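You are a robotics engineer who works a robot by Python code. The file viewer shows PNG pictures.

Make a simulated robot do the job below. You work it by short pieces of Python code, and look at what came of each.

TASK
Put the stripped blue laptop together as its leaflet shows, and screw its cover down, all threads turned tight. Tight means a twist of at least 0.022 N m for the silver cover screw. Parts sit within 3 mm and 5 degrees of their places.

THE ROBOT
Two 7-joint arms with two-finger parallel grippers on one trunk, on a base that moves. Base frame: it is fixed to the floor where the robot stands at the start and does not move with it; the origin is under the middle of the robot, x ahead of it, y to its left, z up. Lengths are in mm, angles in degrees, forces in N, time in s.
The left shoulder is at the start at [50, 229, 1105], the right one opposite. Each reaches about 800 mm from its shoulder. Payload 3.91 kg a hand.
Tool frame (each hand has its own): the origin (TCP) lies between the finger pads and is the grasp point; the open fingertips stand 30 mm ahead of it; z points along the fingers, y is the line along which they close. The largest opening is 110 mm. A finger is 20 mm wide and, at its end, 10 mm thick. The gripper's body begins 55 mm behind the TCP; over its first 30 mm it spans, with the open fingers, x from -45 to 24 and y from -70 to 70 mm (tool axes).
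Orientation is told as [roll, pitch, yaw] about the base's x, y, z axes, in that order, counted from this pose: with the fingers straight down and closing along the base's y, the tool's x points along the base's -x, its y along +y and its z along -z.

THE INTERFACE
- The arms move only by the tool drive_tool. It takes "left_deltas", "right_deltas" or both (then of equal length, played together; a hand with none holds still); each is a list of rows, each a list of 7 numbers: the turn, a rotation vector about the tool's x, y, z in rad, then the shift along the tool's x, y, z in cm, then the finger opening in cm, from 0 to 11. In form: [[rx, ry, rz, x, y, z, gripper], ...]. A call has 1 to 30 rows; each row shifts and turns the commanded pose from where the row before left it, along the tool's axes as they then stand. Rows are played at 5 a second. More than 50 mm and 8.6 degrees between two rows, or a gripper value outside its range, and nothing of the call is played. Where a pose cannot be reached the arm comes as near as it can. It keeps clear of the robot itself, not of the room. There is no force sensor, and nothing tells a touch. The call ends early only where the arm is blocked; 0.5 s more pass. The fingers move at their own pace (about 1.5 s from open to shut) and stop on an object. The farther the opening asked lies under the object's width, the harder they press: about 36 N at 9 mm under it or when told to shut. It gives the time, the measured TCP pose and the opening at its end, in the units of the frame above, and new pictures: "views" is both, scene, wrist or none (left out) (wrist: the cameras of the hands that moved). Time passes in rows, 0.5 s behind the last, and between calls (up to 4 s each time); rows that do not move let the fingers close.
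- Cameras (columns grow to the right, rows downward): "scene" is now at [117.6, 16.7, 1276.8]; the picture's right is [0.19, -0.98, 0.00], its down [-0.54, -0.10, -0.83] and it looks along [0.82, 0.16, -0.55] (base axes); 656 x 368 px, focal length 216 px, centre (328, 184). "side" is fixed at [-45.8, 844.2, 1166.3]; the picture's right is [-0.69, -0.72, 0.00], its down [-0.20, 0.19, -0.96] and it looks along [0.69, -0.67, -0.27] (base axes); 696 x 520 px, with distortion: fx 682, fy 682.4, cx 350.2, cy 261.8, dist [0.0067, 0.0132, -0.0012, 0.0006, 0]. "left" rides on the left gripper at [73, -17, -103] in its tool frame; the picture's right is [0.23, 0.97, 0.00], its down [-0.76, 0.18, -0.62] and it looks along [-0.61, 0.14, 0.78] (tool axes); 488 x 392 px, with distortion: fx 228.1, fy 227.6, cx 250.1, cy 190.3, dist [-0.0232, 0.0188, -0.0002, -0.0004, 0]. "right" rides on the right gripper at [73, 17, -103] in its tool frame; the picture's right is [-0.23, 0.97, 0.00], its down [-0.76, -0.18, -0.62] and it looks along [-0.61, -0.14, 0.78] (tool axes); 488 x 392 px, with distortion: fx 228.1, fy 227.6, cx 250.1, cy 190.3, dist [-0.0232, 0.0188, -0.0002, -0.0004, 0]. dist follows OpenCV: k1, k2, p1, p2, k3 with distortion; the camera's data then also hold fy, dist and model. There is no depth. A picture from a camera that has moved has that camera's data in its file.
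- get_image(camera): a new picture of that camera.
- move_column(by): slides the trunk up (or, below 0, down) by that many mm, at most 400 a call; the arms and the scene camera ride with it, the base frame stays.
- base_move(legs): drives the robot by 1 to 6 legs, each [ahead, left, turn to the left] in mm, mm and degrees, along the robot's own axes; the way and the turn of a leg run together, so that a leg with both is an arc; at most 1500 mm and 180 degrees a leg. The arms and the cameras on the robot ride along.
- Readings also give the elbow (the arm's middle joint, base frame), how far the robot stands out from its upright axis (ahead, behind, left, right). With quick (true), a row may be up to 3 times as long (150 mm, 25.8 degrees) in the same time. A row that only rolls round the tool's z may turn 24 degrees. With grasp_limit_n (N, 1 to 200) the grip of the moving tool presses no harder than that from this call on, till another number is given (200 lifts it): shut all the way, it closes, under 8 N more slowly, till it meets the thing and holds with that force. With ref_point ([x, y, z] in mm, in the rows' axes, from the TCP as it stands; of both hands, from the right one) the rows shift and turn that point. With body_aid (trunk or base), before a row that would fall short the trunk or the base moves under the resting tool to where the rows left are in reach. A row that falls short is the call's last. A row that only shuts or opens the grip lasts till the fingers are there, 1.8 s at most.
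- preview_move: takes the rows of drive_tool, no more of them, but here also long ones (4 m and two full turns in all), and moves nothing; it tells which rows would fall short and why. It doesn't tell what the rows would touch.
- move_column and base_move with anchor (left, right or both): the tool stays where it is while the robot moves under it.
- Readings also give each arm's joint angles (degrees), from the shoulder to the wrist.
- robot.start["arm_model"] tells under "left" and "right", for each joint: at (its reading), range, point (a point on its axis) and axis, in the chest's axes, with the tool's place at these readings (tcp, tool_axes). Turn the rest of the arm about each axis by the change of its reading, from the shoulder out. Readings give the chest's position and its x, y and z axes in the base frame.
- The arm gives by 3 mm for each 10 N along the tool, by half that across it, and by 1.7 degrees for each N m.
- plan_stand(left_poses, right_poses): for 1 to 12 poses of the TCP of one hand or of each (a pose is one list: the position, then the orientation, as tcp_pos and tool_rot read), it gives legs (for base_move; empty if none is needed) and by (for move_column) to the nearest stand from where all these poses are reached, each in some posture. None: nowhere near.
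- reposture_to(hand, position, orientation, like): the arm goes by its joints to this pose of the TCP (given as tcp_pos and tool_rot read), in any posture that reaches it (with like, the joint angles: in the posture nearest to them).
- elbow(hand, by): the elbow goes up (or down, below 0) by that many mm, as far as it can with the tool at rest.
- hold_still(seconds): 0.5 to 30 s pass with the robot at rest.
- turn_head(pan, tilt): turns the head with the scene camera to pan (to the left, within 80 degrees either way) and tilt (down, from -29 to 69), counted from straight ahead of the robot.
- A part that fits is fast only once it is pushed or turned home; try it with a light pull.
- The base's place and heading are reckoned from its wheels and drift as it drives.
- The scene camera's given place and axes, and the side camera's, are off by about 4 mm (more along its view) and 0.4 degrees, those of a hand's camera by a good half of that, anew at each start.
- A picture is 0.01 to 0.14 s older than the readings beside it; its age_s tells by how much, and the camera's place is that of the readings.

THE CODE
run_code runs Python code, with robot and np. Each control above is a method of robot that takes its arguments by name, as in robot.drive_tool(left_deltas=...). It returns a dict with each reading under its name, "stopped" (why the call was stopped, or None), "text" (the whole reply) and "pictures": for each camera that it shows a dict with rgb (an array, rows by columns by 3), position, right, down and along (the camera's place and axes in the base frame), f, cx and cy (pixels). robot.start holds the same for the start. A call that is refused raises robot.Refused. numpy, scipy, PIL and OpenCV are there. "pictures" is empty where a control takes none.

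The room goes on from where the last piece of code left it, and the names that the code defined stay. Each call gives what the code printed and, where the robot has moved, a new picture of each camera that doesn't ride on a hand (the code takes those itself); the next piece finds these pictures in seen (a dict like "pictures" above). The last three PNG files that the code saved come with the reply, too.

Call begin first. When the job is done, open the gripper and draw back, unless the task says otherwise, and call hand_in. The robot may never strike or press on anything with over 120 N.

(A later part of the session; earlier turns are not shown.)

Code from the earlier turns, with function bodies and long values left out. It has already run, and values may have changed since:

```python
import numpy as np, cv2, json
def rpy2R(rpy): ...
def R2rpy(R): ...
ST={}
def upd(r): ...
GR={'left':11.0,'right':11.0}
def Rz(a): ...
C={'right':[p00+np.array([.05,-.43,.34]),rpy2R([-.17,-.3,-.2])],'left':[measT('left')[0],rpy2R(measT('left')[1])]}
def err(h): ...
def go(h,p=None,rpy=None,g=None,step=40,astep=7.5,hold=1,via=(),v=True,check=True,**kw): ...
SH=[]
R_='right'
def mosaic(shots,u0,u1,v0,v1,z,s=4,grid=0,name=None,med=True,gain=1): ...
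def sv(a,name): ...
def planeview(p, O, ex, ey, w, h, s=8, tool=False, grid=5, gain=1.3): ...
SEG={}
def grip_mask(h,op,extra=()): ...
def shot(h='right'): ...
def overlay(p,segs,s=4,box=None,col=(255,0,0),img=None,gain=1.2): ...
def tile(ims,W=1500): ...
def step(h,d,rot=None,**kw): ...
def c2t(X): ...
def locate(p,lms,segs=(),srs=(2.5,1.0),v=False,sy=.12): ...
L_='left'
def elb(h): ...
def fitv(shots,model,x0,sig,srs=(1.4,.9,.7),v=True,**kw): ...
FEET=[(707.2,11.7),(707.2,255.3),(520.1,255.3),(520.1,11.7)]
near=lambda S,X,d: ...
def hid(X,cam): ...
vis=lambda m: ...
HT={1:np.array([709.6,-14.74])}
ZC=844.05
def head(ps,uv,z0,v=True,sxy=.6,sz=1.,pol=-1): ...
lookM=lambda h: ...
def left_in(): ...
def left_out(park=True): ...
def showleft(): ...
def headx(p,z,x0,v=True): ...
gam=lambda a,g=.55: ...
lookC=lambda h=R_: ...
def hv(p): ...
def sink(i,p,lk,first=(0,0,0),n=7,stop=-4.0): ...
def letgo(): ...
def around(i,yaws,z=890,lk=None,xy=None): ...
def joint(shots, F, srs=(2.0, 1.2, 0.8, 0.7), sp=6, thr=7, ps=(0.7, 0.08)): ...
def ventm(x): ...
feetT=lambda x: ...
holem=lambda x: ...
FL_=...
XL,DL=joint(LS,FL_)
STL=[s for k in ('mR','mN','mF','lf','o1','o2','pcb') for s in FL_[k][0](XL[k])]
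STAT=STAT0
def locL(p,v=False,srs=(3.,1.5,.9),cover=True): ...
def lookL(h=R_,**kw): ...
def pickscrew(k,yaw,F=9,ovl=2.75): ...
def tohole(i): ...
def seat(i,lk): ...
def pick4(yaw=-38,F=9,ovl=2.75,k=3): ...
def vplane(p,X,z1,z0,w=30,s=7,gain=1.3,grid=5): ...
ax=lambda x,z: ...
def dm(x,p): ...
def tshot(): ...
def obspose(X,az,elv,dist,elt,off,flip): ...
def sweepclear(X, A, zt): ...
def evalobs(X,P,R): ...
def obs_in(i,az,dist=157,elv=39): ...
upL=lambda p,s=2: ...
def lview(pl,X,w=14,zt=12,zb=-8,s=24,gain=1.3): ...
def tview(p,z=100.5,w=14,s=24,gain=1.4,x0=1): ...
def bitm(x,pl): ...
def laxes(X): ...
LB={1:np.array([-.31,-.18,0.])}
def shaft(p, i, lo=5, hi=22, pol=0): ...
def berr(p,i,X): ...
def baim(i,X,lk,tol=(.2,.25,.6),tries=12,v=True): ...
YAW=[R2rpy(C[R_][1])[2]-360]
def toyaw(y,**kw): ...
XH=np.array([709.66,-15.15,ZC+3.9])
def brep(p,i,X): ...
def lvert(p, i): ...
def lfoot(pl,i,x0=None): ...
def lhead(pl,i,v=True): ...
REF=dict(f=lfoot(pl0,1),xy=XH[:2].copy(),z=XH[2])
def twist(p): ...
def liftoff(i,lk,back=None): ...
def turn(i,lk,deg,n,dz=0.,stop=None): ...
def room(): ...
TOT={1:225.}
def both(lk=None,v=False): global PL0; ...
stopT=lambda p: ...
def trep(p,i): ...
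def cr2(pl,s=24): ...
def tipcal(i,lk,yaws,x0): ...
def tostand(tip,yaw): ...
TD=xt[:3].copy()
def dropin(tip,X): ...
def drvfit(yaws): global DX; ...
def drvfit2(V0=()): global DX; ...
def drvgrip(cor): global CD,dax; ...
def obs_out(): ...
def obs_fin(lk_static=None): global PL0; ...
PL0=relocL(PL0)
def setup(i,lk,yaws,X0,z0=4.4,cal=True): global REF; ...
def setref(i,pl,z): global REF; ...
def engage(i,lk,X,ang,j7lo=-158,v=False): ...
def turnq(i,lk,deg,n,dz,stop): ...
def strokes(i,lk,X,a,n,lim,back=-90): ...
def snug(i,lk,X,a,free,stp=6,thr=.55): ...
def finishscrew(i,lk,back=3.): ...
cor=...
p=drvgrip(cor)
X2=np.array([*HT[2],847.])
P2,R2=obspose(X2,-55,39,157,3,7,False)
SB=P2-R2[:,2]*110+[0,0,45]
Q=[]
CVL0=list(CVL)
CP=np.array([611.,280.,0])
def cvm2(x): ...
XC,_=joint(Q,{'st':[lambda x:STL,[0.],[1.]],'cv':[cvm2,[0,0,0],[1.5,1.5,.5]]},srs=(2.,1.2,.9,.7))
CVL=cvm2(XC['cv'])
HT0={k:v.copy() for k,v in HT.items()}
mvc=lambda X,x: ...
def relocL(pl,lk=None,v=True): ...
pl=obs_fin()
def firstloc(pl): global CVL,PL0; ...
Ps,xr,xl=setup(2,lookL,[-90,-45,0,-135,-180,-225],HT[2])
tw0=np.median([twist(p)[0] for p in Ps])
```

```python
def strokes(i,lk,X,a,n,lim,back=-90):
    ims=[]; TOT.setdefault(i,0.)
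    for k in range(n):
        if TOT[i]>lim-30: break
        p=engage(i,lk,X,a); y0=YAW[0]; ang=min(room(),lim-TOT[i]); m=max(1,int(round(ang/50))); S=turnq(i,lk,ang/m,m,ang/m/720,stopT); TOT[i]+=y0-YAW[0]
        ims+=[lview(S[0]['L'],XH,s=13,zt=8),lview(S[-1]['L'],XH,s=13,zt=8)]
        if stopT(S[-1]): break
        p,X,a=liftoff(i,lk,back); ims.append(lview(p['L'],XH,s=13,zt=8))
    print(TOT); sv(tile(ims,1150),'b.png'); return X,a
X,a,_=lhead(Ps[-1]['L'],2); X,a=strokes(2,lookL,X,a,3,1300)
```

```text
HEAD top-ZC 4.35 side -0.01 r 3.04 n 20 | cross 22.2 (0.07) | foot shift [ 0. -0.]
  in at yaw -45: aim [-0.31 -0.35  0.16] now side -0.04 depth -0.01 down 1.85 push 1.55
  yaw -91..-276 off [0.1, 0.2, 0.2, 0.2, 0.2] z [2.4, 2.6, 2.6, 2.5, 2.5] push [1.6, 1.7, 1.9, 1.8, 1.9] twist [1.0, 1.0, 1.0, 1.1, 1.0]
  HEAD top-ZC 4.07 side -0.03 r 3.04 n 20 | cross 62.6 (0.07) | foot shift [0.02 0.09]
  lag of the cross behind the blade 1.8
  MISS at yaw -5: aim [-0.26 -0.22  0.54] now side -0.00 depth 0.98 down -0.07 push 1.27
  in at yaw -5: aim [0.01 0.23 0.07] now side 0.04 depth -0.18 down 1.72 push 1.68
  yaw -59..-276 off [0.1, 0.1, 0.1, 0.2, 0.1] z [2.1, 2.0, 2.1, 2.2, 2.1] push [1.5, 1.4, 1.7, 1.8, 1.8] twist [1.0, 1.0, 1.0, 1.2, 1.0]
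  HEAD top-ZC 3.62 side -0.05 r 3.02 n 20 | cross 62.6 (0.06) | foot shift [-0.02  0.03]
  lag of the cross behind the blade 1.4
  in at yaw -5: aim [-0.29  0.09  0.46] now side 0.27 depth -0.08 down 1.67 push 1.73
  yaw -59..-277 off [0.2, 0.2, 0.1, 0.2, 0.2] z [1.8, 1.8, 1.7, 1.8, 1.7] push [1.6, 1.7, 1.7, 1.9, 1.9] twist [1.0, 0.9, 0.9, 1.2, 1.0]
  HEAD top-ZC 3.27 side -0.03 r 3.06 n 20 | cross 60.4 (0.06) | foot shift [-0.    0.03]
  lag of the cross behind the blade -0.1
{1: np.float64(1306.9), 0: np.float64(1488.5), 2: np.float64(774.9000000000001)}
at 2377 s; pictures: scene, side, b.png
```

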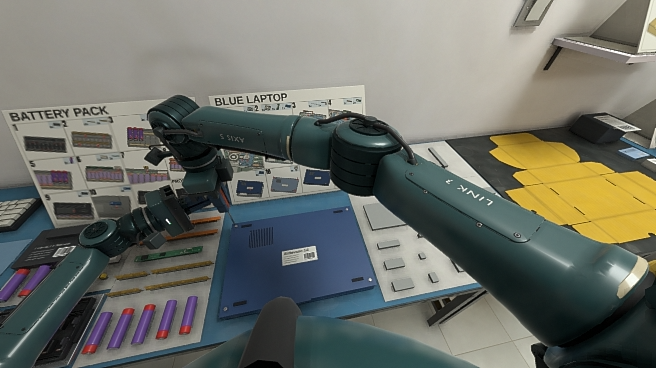

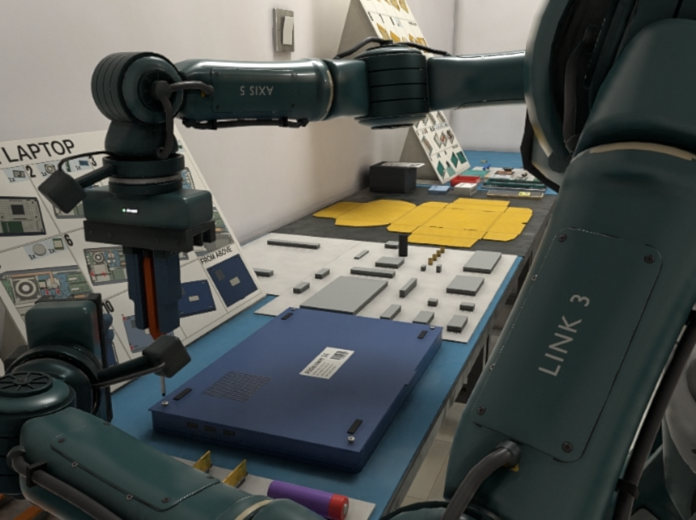

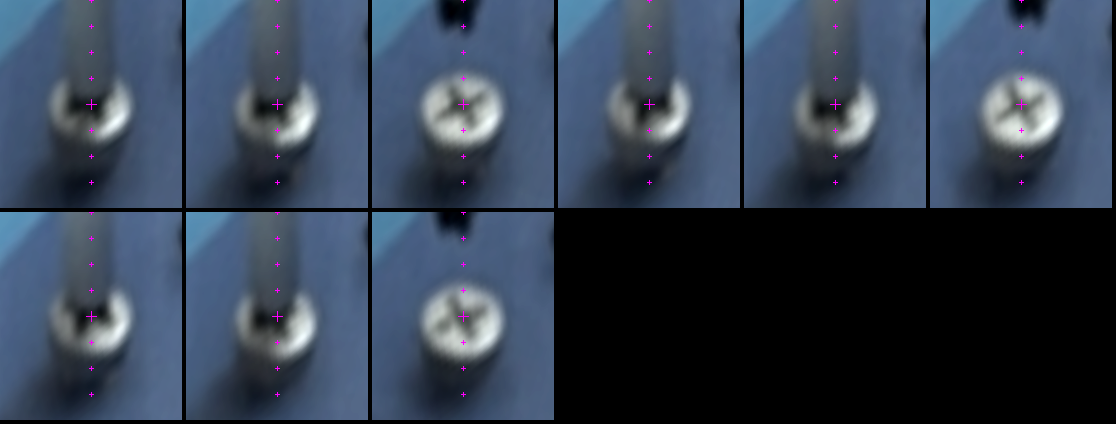

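```python
X,a=strokes(2,lookL,X,a,2,1320)
```

```text
in at yaw -7: aim [ 0.18 -0.19 -0.43] now side 0.03 depth 0.09 down 1.72 push 1.68
  yaw -61..-276 off [0.2, 0.1, 0.1, 0.2, 0.1] z [1.3, 1.3, 1.3, 1.4, 1.3] push [1.5, 1.6, 1.7, 1.9, 1.8] twist [1.0, 1.0, 1.0, 1.2, 1.0]
  HEAD top-ZC 2.87 side -0.02 r 3.05 n 20 | cross 64.4 (0.08) | foot shift [-0.02  0.04]
  lag of the cross behind the blade 3.4
  in at yaw -3: aim [0.29 0.1  0.61] now side 0.02 depth -0.11 down 1.75 push 1.65
  yaw -58..-277 off [0.1, 0.2, 0.2, 0.2, 0.2] z [0.9, 1.0, 1.2, 1.0, 1.0] push [1.5, 1.7, 2.0, 1.9, 1.9] twist [1.0, 1.0, 1.0, 1.2, 1.0]
  HEAD top-ZC 2.54 side -0.01 r 3.04 n 20 | cross 67.5 (0.07) | foot shift [0.01 0.07]
  lag of the cross behind the blade 7.1
{1: np.float64(1306.9), 0: np.float64(1488.5), 2: np.float64(1318.3000000000002)}
at 2406 s; pictures: scene, side, b.png
```

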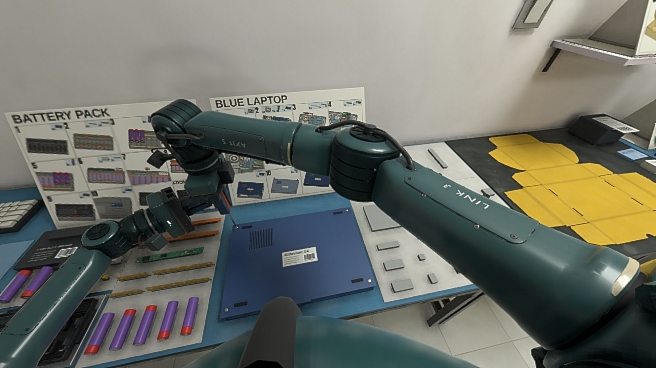

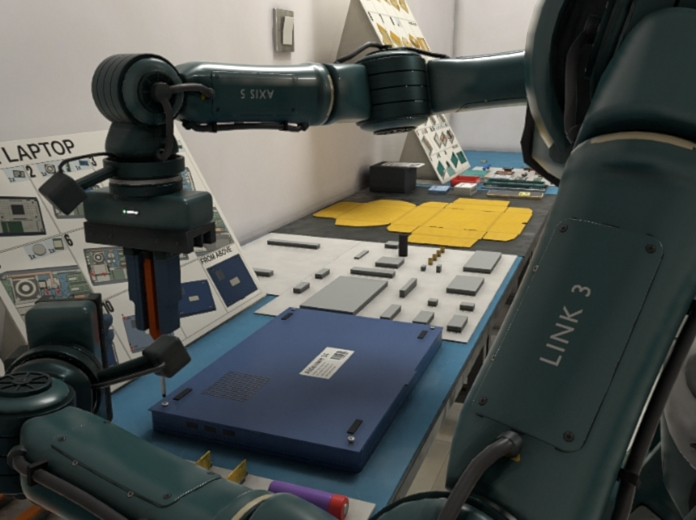

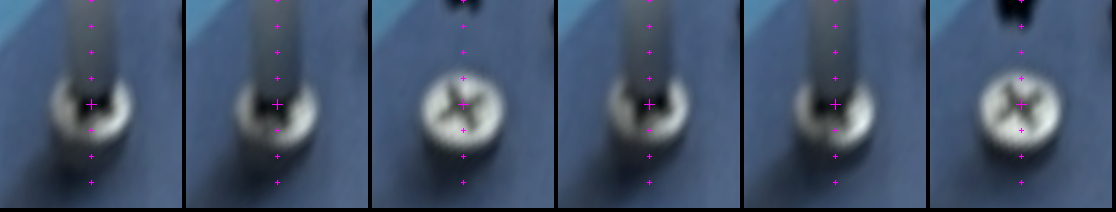

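```python
S,hit=snug(2,lookL,X,a,80,stp=4,thr=.6)
```

```text
in at yaw 0: aim [ 0.12 -0.23  0.26] now side 0.03 depth -0.01 down 1.77 push 1.64
  yaw -20..-80 off [0.0, 0.1, 0.2, 0.2] z [0.8, 0.6, 0.6, 0.5] push [2.1, 2.1, 2.0, 2.0] twist [1.0, 1.0, 1.0, 1.0]
  yaw -132 twist 0.93 (12) op 16.0 yawerr 0.69 z 0.75 push 2.2 off [-0.1 -0. ]
  yaw -136 twist 0.90 (12) op 16.0 yawerr 0.29 z 0.65 push 2.1 off [-0.1 -0. ]
  yaw -140 twist 0.88 (12) op 16.0 yawerr 0.49 z 0.59 push 2.1 off [-0.  -0.1]
  yaw -144 twist 0.90 (12) op 16.0 yawerr 0.59 z 0.61 push 2.1 off [-0.  -0.1]
  yaw -148 twist 0.88 (12) op 16.0 yawerr 0.39 z 0.63 push 2.1 off [ 0.  -0.1]
  yaw -152 twist 0.89 (12) op 16.0 yawerr 0.79 z 0.67 push 2.1 off [ 0. -0.]
  yaw -156 twist 0.90 (12) op 16.0 yawerr 0.59 z 0.59 push 2.1 off [ 0.1 -0.1]
  yaw -160 twist 0.67 (12) op 16.0 yawerr 0.89 z 0.60 push 2.1 off [ 0.1 -0.1]
  yaw -164 twist -1.04 (12) op 16.3 yawerr 1.29 z 0.54 push 2.0 off [ 0.2 -0.1]
hit True {1: np.float64(1306.9), 0: np.float64(1488.5), 2: np.float64(1482.3000000000002)}
at 2428 s; pictures: scene, side, b.png
```

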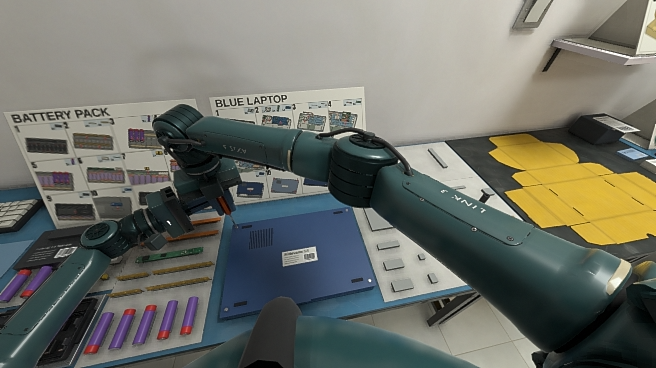

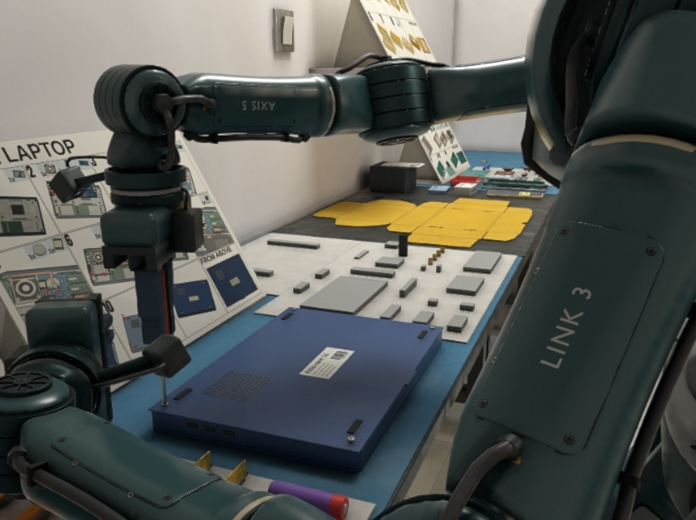

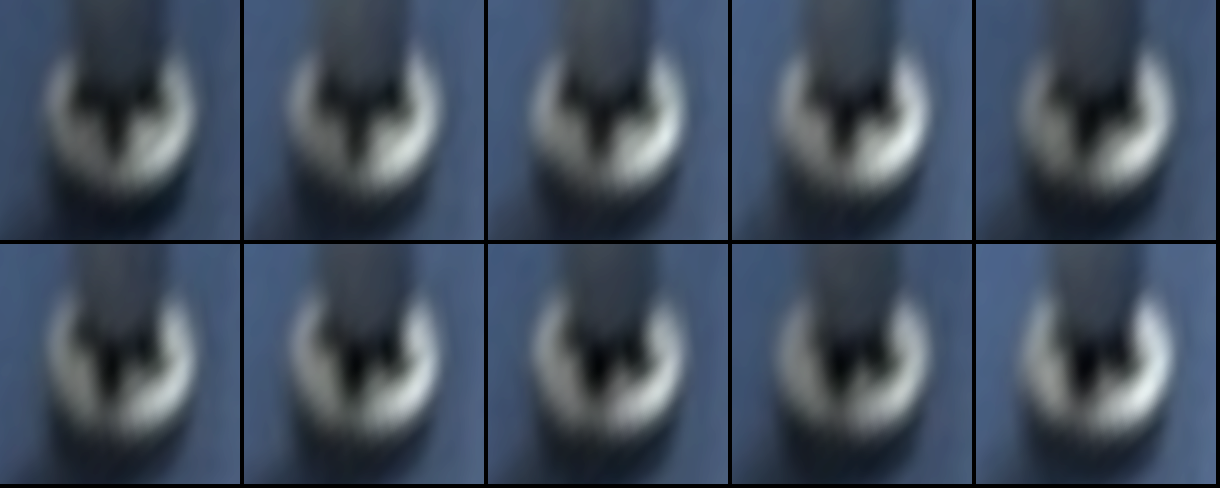

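```python
p=finishscrew(2,lookL,back=4.)
step(R_,[0,0,2],hold=0); xt=tipcal(2,lookL,[0,-90,-135,-180,-225],TD); toyaw(-90,hold=0); print(ST['right_opening'])
```

```text
yaw -159.8 side -0.05 depth -0.19 z 0.57 push 2.0 twist -1.3 (12) op 15.7 yawerr 0.69 vis 0.69
  yaw -159.8 side 0.11 depth -0.10 z 0.71 push -2.8 twist -1.3 (12) op 15.7 yawerr 0.69 vis 0.65
  HEAD top-ZC 2.47 side 0.26 r 3.06 n 20 | cross 20.2 (0.07) | foot shift [ 0.53 -1.25]
  hand stopped with the blade at 84, twist (np.float64(-1.209045213890118), 12)
tip [ -0.28  -0.22 102.09   1.9   -0.79] sd [0.04 0.04 0.11 0.03 0.03] n 75 med 0.07
16.3
at 2443 s; pictures: scene, side, b.png
```

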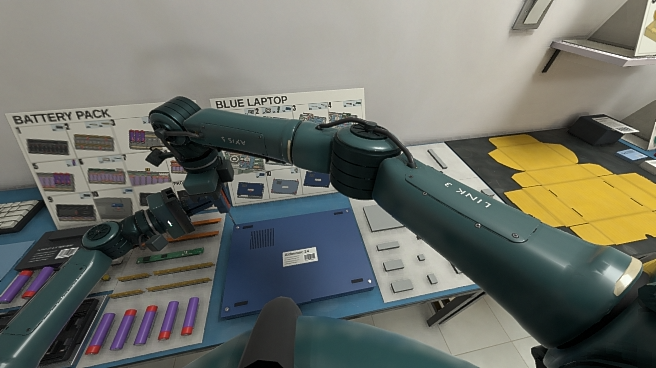

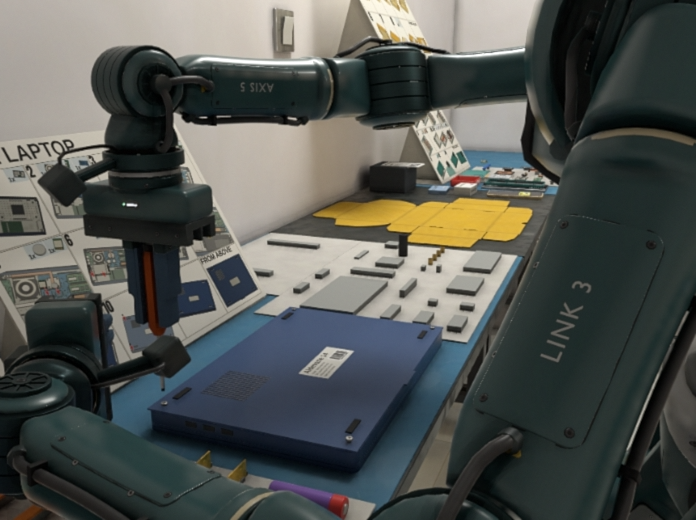

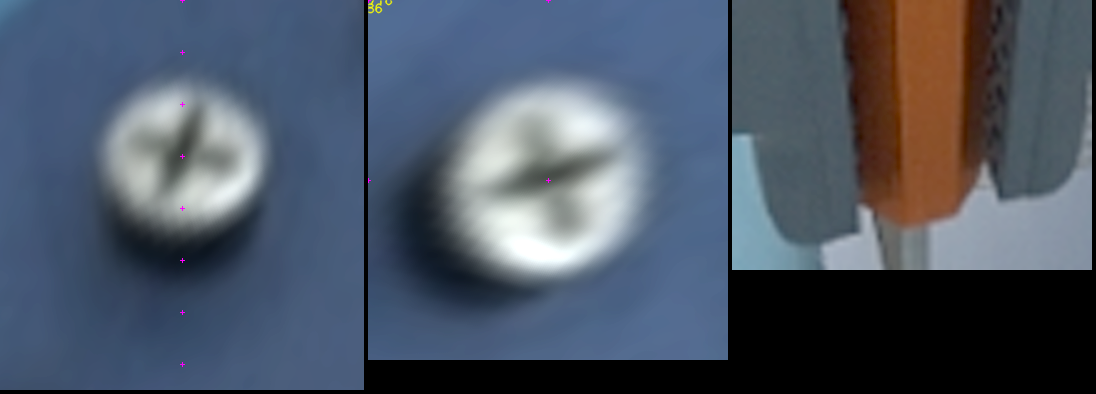

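```python
TD[:]=xt[:3]; obs_out()
X3=np.array([*HT[3],847.]); P3,R3=obspose(X3,-55,39,157,3,7,False); SB=P3-R3[:,2]*110+[0,0,45]
go(L_,SB,R3,step=25); print(elb(L_))
go(R_,[*HT[3],ZC+TD[2]+19],[0,0,-90],via=[([*C[R_][0][:2],985],None,15),([*HT[3],985],None,30)],step=15,hold=2); YAW[0]=-90
Q=[]
for y_ in (-90,-45,0,45,-135,-180,-225): toyaw(y_,hold=2); Q.append(lookL(cover=False)); print(y_,Q[-1]['tp'].round(2),Q[-1]['sd'].round(2),Q[-1]['n'])
toyaw(-90,hold=0)
sv(tile([gam(planeview(p,[X3[0]+15,X3[1]+15,ZC+4.35],[0,-1,0],[-1,0,0],30,30,s=9,grid=5,gain=1.)) for p in Q]),'a.png'); mosaic(Q,490,730,100,310,ZC,s=5,grid=10,name='b.png',gain=1.4)
```

```text
l cmd [499.  422.  974.9] [-87.    0.4  28. ] err [-2.5 -0.1  3.8] [0.09 0.09 0.39] open 4.4 J [-48  34  40 124 136 -69   5] t 2446.3
[108. 538. 983.]
r cmd [512.9 279.2 965.1] [  0.   0. -90.] err [ 0.1 -2.7  3.5] [-0.4 -0.2  0.2] open 16.1 J [ 82 -14 -86  93 -97  96  16] t 2448.9
-90 [511.76 277.95 967.59] [0.43 0.29 1.46] (0, 32)
-45 [512.06 278.84 968.46] [0.31 0.24 0.41] (0, 83)
0 [512.04 279.01 966.95] [0.34 0.33 1.47] (0, 48)
45 [511.61 279.7  967.32] [0.32 0.57 1.41] (0, 31)
-135 [511.48 278.66 967.9 ] [0.63 0.25 1.39] (0, 40)
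-180 [511.51 278.85 967.12] [0.66 0.42 1.34] (0, 45)
-225 [512.13 278.72 967.18] [0.51 0.42 0.76] (0, 77)

Python died in this piece (out of memory, or a crash in a library). The names are as they were before it; the robot is as its last call left it.
at 2459 s; pictures: scene, side, a.png
```

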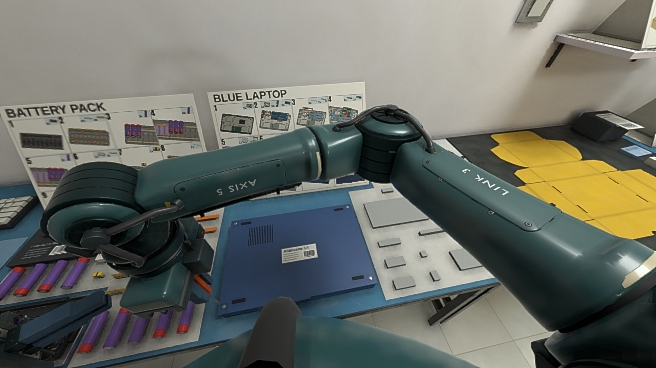

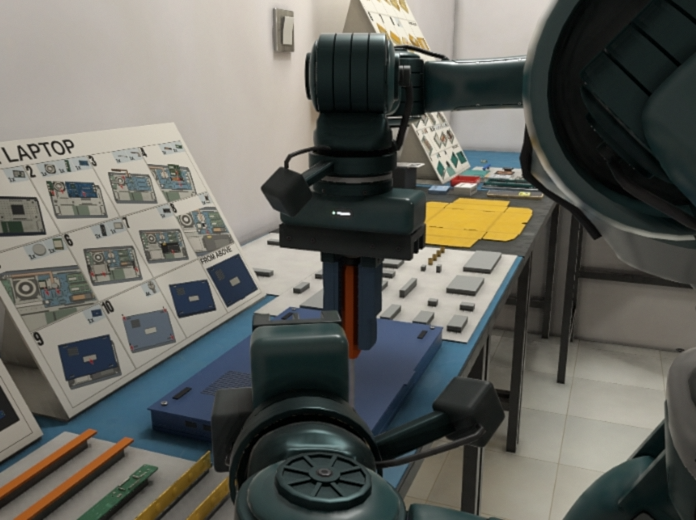

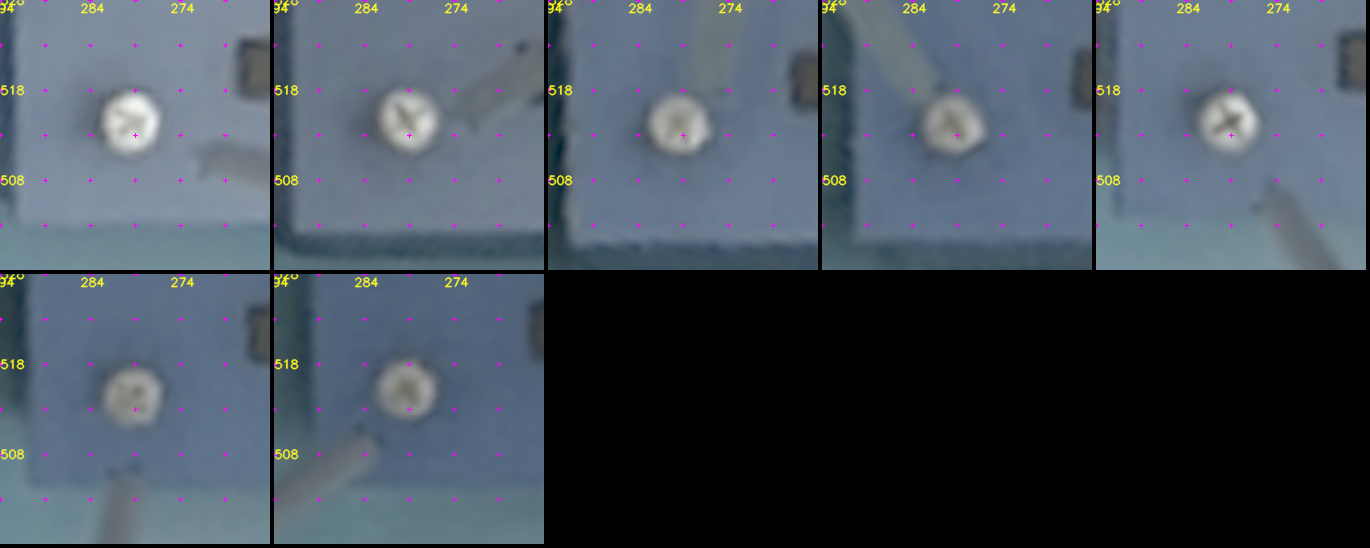

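```python
import gc
print(len(SH))
del SH[1:]
gc.collect()
import sys
big=[]
for k,v in list(globals().items()):
    if isinstance(v,np.ndarray) and v.nbytes>3e6: big.append((k,v.nbytes//1000000))
print(big)
```

```text
2074
[('Z', 3)]
at 2459 s; pictures: none, as the robot has not moved
```

```python
upd(robot.hold_still(seconds=.5))
TD[:]=[-0.28,-0.22,102.09]; YAW[0]=-90
C[R_]=[np.array([512.94,279.2,965.14]), rpy2R([0,0,-90])]
P3,R3=obspose(np.array([*HT[3],847.]),-55,39,157,3,7,False); C[L_]=[P3-R3[:,2]*110+[0,0,45],R3]
for h in (R_,L_): print(h,C[h][0].round(2),R2rpy(C[h][1]).round(2),err(h),ST[h+'_opening'],GR[h],ST[h+'_joint angles'])
print(ST['time'],TOT,HT)
```

```text
right [512.94 279.2  965.14] [  0.   0. -90.] (array([-0.58, -0.69,  2.76]), array([-0.4, -0.2,  0.2])) 16.1 0.0 [86.6, -14.1, -87.3, 93.1, -93.2, 94.1, 16.6]
left [499.05 421.95 974.89] [-87.02   0.37  28.01] (array([-2.44, -0.24,  4.01]), array([ 0.1 , -0.14,  0.29])) 4.4 0.4 [-47.9, 34.2, 41.8, 125.3, 136.1, -69.0, 6.0]
2459.9 {1: np.float64(1306.9), 0: np.float64(1488.5), 2: np.float64(1482.3000000000002)} {1: array([709.6 , -14.74]), 0: array([513.78, -15.7 ]), 2: array([709.25, 280.9 ]), 3: array([512.94, 279.2 ])}
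at 2460 s; pictures: scene, side
```

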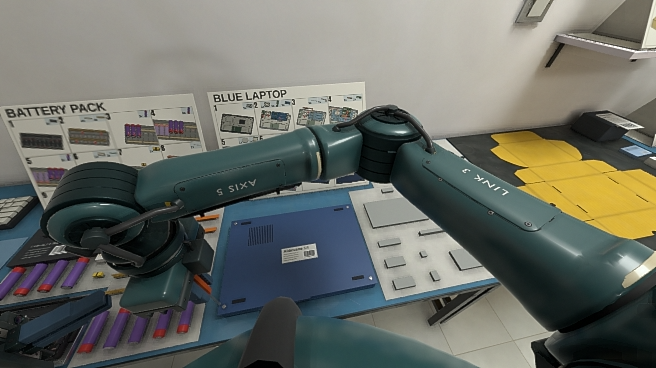

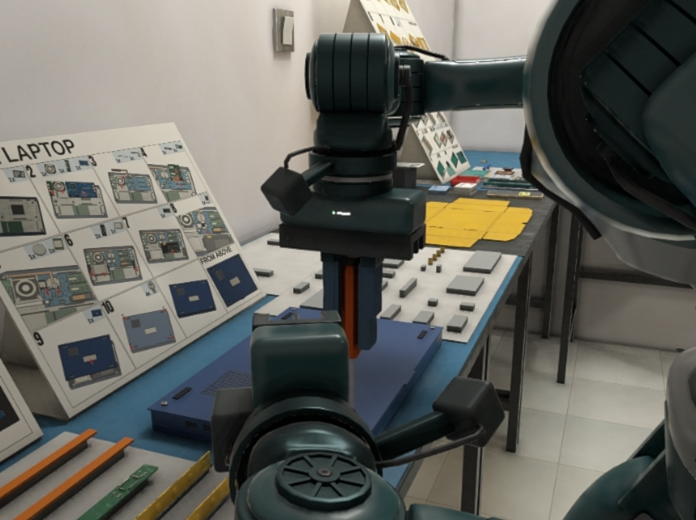

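```python
Q=[]
for y_ in [-90,-30,30,-150,-210,-90]:
    if y_==30 and ST['right_joint angles'][6]-60<-160: continue
    toyaw(y_,hold=2); p=lookL(cover=False); Q.append(p); print(y_,p['tp'].round(2),p['sd'].round(2),p['n'],'%.2f'%p['med'],ST['right_joint angles'][6])
X_,D_=joint(Q,{'st':[lambda x:STL,[0.],[1.]],'cv':[cvm2,[1.6,0,.2],[1.5,1.5,.5]]})
print(D_.round(2))
x=X_['cv']; print(mvc(HT0[3],x))
for p in Q:
    xr,an=head([p],mvc(HT0[3],x),ZC+4.38,sxy=1.5,sz=.01)
sv(tile([overlay(p,cvm2(x)+near(STL,p['tp'],240),s=1.3) for p in Q[:4]]),'a.png')
```

```text
-90 [511.46 278.98 966.96] [0.42 0.29 1.46] (0, 33) 0.14 16.7
-30 [511.31 278.48 969.15] [0.27 0.23 0.41] (0, 88) 0.16 -43.8
30 [511.19 279.17 967.66] [0.34 0.49 1.43] (0, 35) 0.20 -103.6
-150 [511.65 279.42 967.29] [0.66 0.28 1.37] (0, 41) 0.18 76.0
-210 [511.88 278.46 969.17] [0.39 0.21 0.31] (0, 48) 0.14 135.9
-90 [511.81 278.84 967.11] [0.43 0.29 1.46] (0, 33) 0.11 16.3
st [0.] sd [1.] n 281 med 0.05
cv [ 1.8  -0.53 -0.11] sd [0.07 0.05 0.03] n 698 med 0.06
[[-1.13  0.52  2.11 -0.05 -0.13  0.08]
 [-1.42  0.14  1.46  0.05 -0.04  0.27]
 [-1.37  0.16  1.94 -0.04  0.05  0.09]
 [ 0.21  0.04  2.59 -0.01 -0.03  0.05]
 [-1.23 -0.32  1.94  0.05  0.05  0.05]
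 [-1.37  0.35  1.69 -0.06 -0.03  0.11]]
[514.67 279.26]
  head [514.38 279.21] top-ZC 4.38 r 2.90 sd [0.07 0.08 0.01 0.05] n 16 cross [(43, np.float64(0.035))]
  head [514.52 279.4 ] top-ZC 4.38 r 2.98 sd [0.08 0.08 0.01 0.05] n 16 cross [(38, np.float64(0.04))]
  head [514.37 279.16] top-ZC 4.38 r 3.07 sd [0.09 0.08 0.01 0.06] n 16 cross [(36, np.float64(0.067))]
  head [514.45 279.22] top-ZC 4.38 r 3.00 sd [0.08 0.08 0.01 0.05] n 16 cross [(36, np.float64(0.053))]
  head [514.44 279.27] top-ZC 4.38 r 3.04 sd [0.08 0.08 0.01 0.06] n 16 cross [(41, np.float64(0.021))]
  head [514.39 279.23] top-ZC 4.38 r 2.91 sd [0.07 0.08 0.01 0.05] n 16 cross [(41, np.float64(0.037))]
at 2468 s; pictures: scene, side, a.png
```

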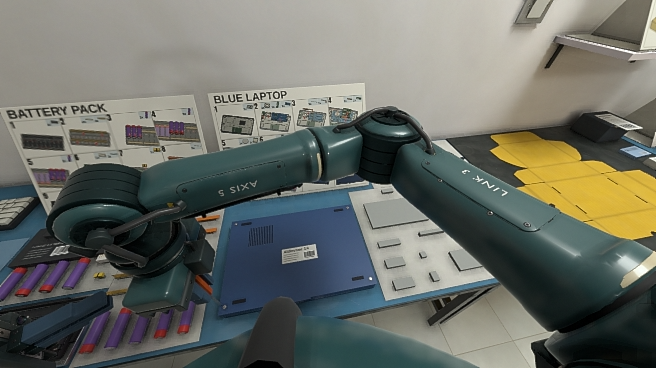

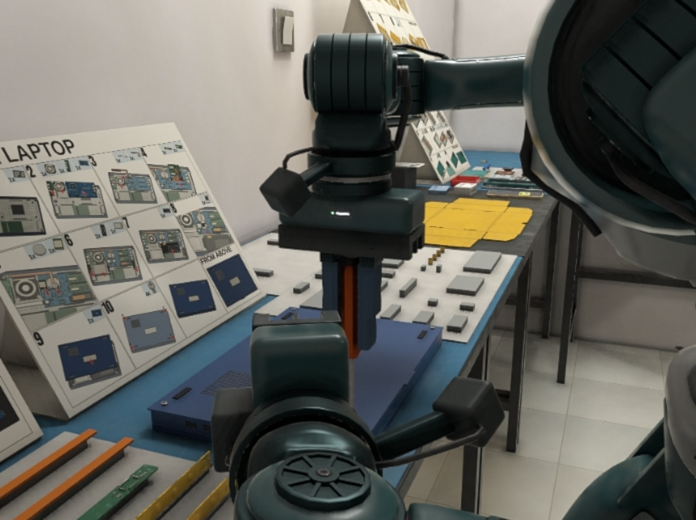

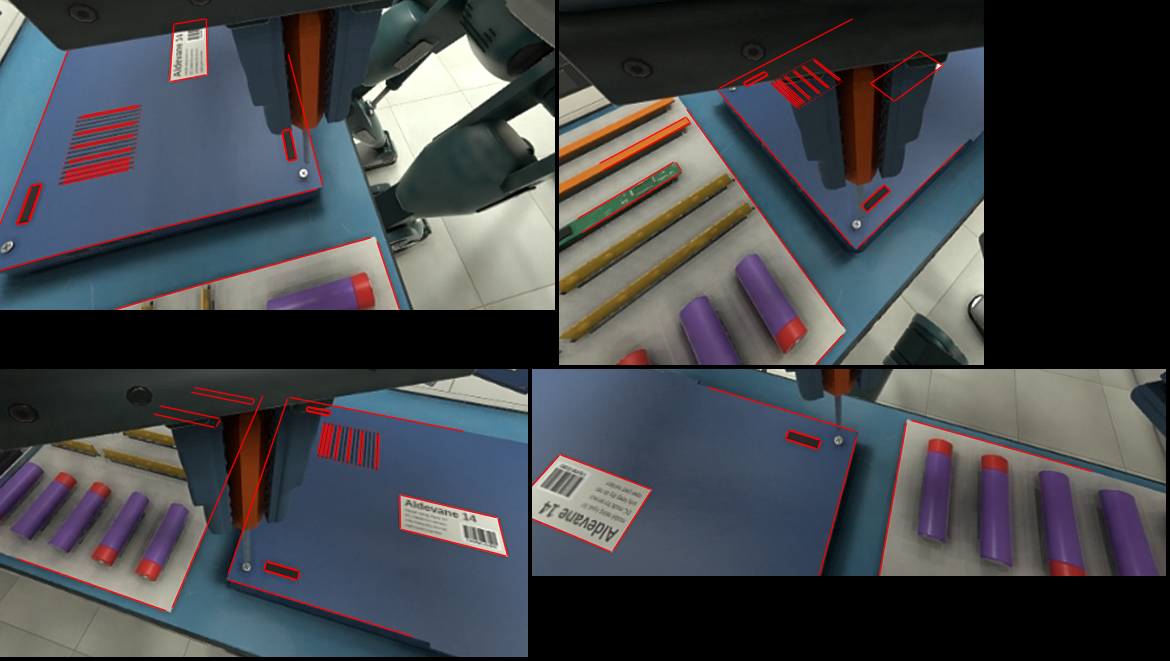

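```python
XCV=x.copy(); CVL=cvm2(x); HT[3]=np.array([514.43,279.25])
obs_in(3,-55)
pl=shot(L_); sv(gam(pl['rgb'],.8),'a.png')
```

```text
[  2.2  13.2  22.7 250.8]
l cmd [500.5 422.  974.9] [-87.    0.4  28. ] err [-2.4 -0.5  2.4] [ 0.1  -0.14  0.29] open 4.4 J [-48  34  41 125 136 -69   6] t 2469.0
 elbow [115. 540. 981.]
l cmd [528.7 369.1 936.8] [-87.    0.4  28. ] err [-1.   0.2  3.2] [ 0.1  -0.14  0.29] open 4.4 J [-40  34  25 125 127 -60   4] t 2470.2
 elbow [138. 533. 955.]
at 2470 s; pictures: scene, side, a.png
```

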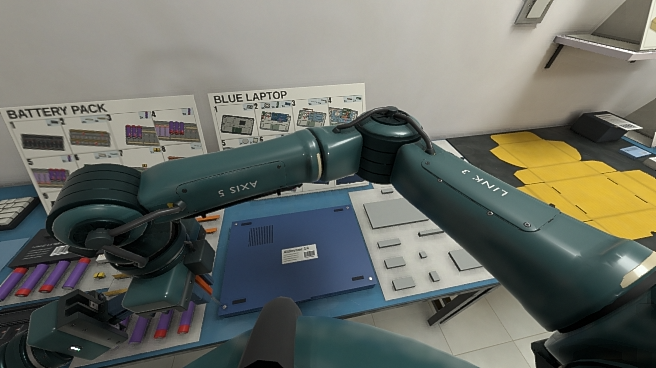

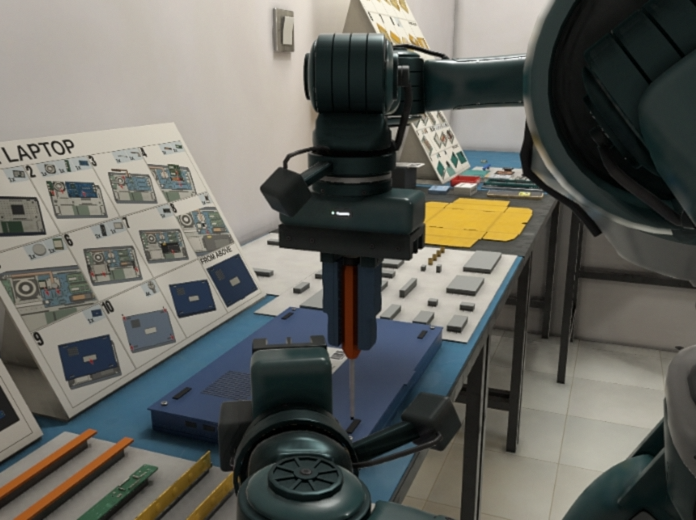

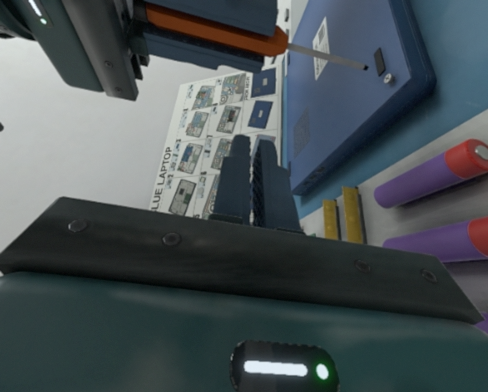

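```python
for az in (-45,-55,-65):
    X=np.array([*HT[3],847.]); P,R=obspose(X,az,39,157,3,7,False); print(az,P.round(1),R2rpy(R).round(1),np.round(evalobs(X,P,R)[1:5],1))
X=np.array([*HT[2],847.]); print(obs_in.P)
```

```text
-45 [543.6 330.8 924.2] [-87.    0.4  38. ] [  2.2  13.2  22.7 256. ]
-55 [552.1 325.  924.2] [-87.    0.4  28. ] [  2.2  13.2  22.7 250.8]
-65 [559.5 317.8 924.2] [-87.    0.4  18. ] [  2.2  13.2  22.7 238.9]
[552.1  325.   924.18]
at 2470 s; pictures: none, as the robot has not moved
```

```python
pl=obs_fin(); firstloc(pl)
print(err(L_))
sv(tile([overlay(PL0,near(CVL,PL0['pos'],300)+STL,s=2)]),'a.png')
```

```text
l cmd [552.1 325.  926.2] [-87.    0.4  28. ] err [-0.4 -0.2  2.1] [ 0.1  -0.14  0.29] open 4.4 J [-33  35  14 126 120 -51   7] t 2471.7
 elbow [162. 535. 936.]
  left cam moved [-0.88  0.5   1.18] (0, 38) [0.29 0.15 0.35] med 0.22
  left cam moved [-0.09  0.02  0.02] (0, 40) [0.29 0.15 0.34] med 0.22
  left cam moved [-0.02 -0.01 -0.02] (0, 39) [0.29 0.15 0.34] med 0.20
(array([-0.36, -0.19,  2.12]), array([ 0.1 , -0.14,  0.29]))
at 2472 s; pictures: scene, side, a.png
```

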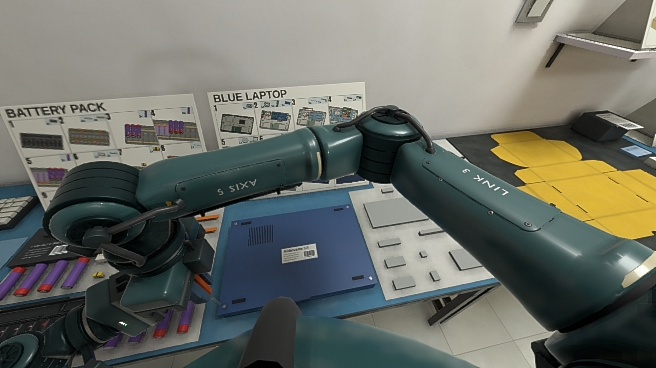

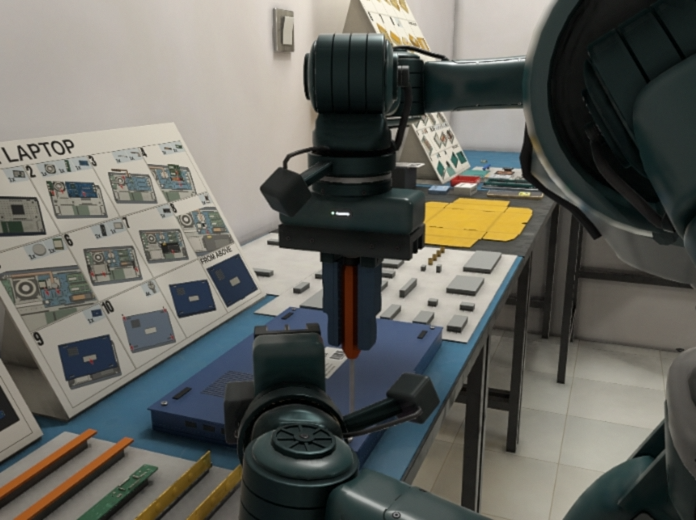

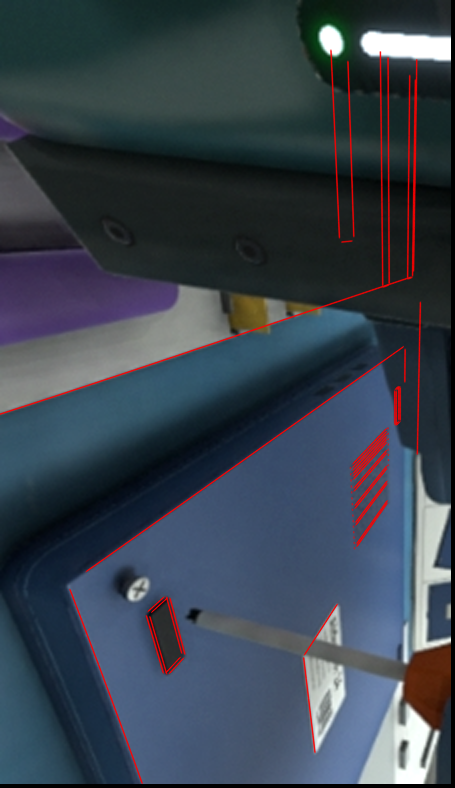

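```python
print(XL['fNL'] if 'fNL' in XL else XL.keys(), c2t([*FEET[2],0]), mvc(c2t([*FEET[2],0]),XCV))
def lfoot(pl,i,x0=None):
    c=mvc(c2t([*FEET[{1:0,2:1,3:2,0:3}[i]],0]),XCV) if x0 is None else x0
    return fitv([pl],lambda x,q_:[s for s in feetT([x[0],x[1],3.52,13.05,845.]) if (q_['pos']-(s[0]+s[1])/2)@s[2]<0],c,[1.,1.],srs=(1.6,.9,.7),v=False,sp=2.5,thr=5)
print(lfoot(PL0,3),fitv.n)
step(R_,[2.6,0.2,-4],step=3,hold=2)
Ps,xr,xl=setup(3,lookL,[-90,-45,0,-135,-180,-225],HT[3])
tws=[twist(p) for p in Ps]; print(tws); print(TD,LB[3],ST['right_joint angles'])
```

```text
[518.78 253.63   3.48  12.97 845.25] [518.64 253.92   0.  ] [520.39 253.57]
[520.63 252.84] 24
   -90 [514.46 278.78 965.59] [0.18 0.18 0.2 ] (0, 226) 0.22
   -45 [513.69 279.02 965.39] [0.18 0.2  0.28] (0, 134) 0.19
   0 [513.3  279.16 965.09] [0.2  0.22 0.23] (0, 96) 0.21
   -135 [514.77 279.06 965.42] [0.25 0.17 0.18] (0, 94) 0.14
   -180 [515.22 278.54 964.82] [0.29 0.2  0.54] (0, 57) 0.17
   -225 [513.87 278.66 965.25] [0.23 0.21 0.36] (0, 120) 0.20
tip [ -0.12  -0.18 102.53   1.97  -0.19] sd [0.04 0.04 0.07 0.03 0.03] n 90 med 0.06
  head [514.4  279.16] top-ZC 4.42 r 3.00 sd [0.04 0.04 0.11 0.03] n 96 cross [(34, np.float64(0.052)), (34, np.float64(0.069)), (39, np.float64(0.043)), (41, np.float64(0.048)), (44, np.float64(0.027)), (47, np.float64(0.019))]
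  head [514.06 279.59] top-ZC 4.42 r 3.04 sd [0.04 0.04 0.01 0.03] n 96 cross [(39, np.float64(0.093)), (39, np.float64(0.092)), (38, np.float64(0.085)), (39, np.float64(0.09)), (38, np.float64(0.095)), (38, np.float64(0.092))]
  left minus right: side -0.03 depth -0.54
  foot minus head [  6.55 -26.63]
[(np.float64(-0.9481444679258062), 12), (np.float64(-0.9372069341596808), 12), (np.float64(-0.9128413107610733), 12), (np.float64(-0.9754501812290652), 12), (np.float64(-1.0100947422363022), 12), (np.float64(-0.7517437990081856), 12)]
[ -0.12  -0.18 102.53] [-0.15 -0.11 -0.  ] [81.2, -14.2, -85.1, 92.7, -98.3, 97.8, 150.3]
at 2480 s; pictures: scene, side, a.png
```

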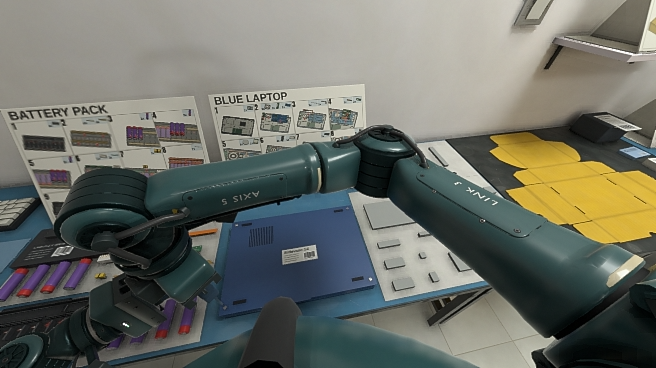

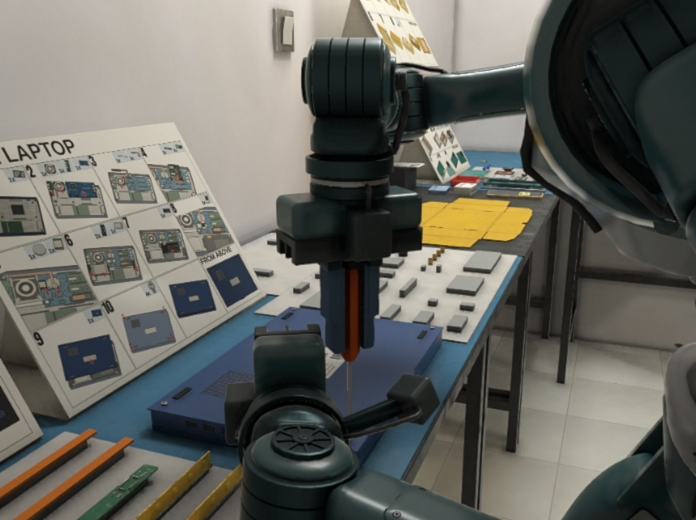

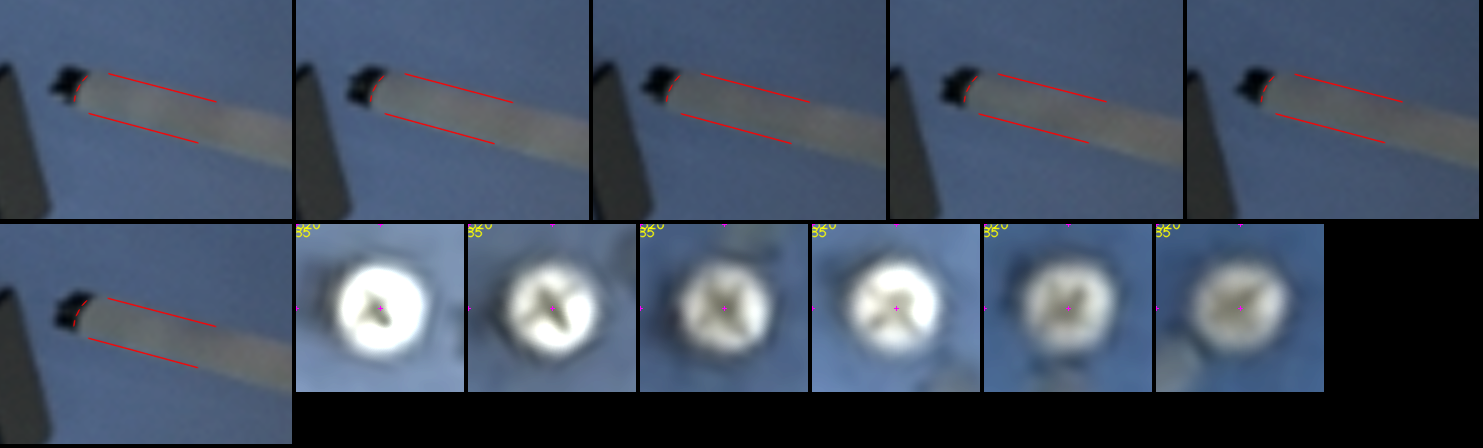

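```python
s_,d_=laxes(XH); REF['xy']=xr[:2]+s_[:2]*((xl[:3]-xr[:3])@s_); REF['z']=xr[2]-.44
tw0=float(np.median([t[0] for t in tws]))
X,a,_=lhead(Ps[-1]['L'],3); print(X,a,tw0); ZH0=X[2]
X,a=strokes(3,lookL,X,a,1,1320)
del SH[1:]
```

```text
HEAD top-ZC 3.90 side 0.01 r 3.04 n 20 | cross 39.9 (0.06) | foot shift [ 0.   -0.02]
[514.39 279.14 847.95] 39.85807674062799 -0.9426757010427436
  aim [-0.68  0.26  0.35]
  in at yaw 63: aim [0.14 0.33 0.67] now side 0.01 depth -0.26 down 1.60 push 1.80
  yaw 13..-236 off [0.2, 0.2, 0.2, 0.1, 0.2, 0.2] z [2.3, 1.7, 2.3, 2.0, 1.7, 1.6] push [1.9, 1.4, 2.0, 1.7, 1.6, 1.5] twist [-0.8, -0.7, -0.7, -0.8, -0.8, -0.7]
  HEAD top-ZC 3.43 side 0.05 r 3.03 n 20 | cross 19.1 (0.07) | foot shift [ 0.01 -0.13]
  lag of the cross behind the blade 7.7
{1: np.float64(1306.9), 0: np.float64(1488.5), 2: np.float64(1482.3000000000002), 3: np.float64(298.5)}
at 2507 s; pictures: scene, side, b.png
```

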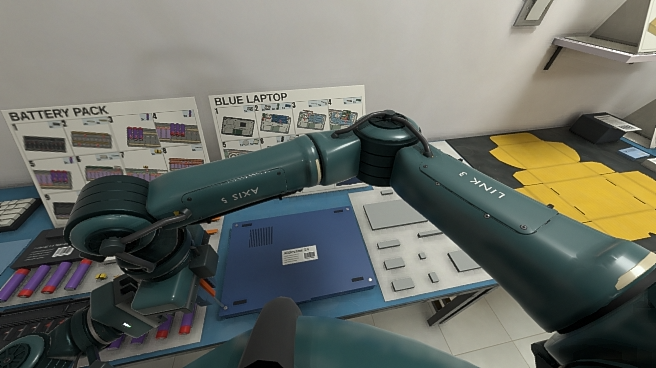

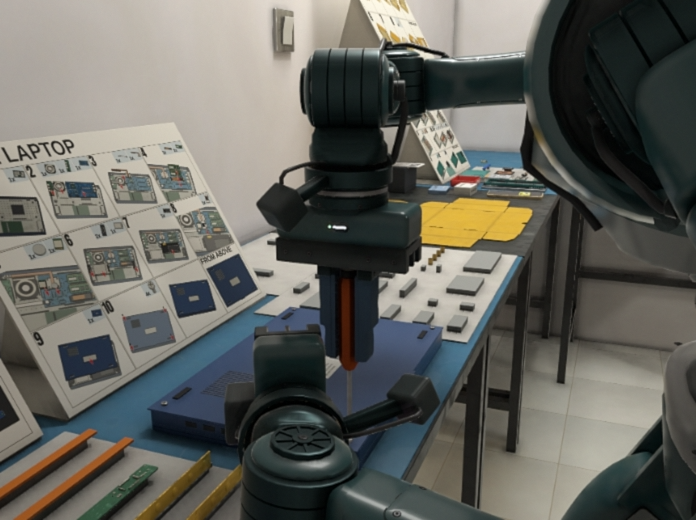

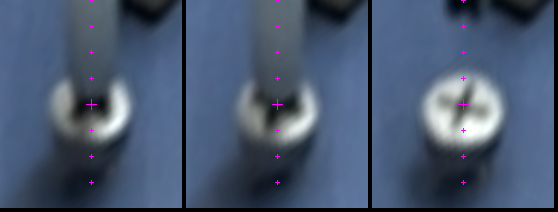

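```python
tw0=-.8
X,a=strokes(3,lookL,X,a,2,1320)
del SH[1:]
```

```text
in at yaw 42: aim [0.36 0.2  0.3 ] now side 0.02 depth -0.31 down 1.56 push 1.85
  yaw -5..-236 off [0.2, 0.2, 0.2, 0.1, 0.2, 0.3] z [1.7, 1.8, 1.7, 1.7, 1.1, 1.2] push [1.8, 1.9, 1.8, 1.9, 1.4, 1.6] twist [-0.7, -0.6, -0.7, -0.6, -0.7, -0.5]
  HEAD top-ZC 3.08 side 0.08 r 3.03 n 20 | cross 16.2 (0.06) | foot shift [-0.01 -0.18]
  lag of the cross behind the blade 5.0
  aim [-1.09 -0.42 -0.27]
  in at yaw 39: aim [-0.11  0.09  0.47] now side 0.21 depth -0.40 down 1.65 push 1.75
  yaw -16..-236 off [0.4, 0.3, 0.2, 0.0, 0.4] z [1.3, 1.2, 1.3, 1.6, 0.7] push [1.7, 1.7, 1.9, 2.2, 1.4] twist [-0.6, -0.4, -0.6, -0.6, -0.3]
  HEAD top-ZC 2.75 side 0.04 r 3.04 n 20 | cross 19.6 (0.07) | foot shift [-0.01 -0.12]
  lag of the cross behind the blade 8.3
{1: np.float64(1306.9), 0: np.float64(1488.5), 2: np.float64(1482.3000000000002), 3: np.float64(851.3)}
at 2551 s; pictures: scene, side, b.png
```

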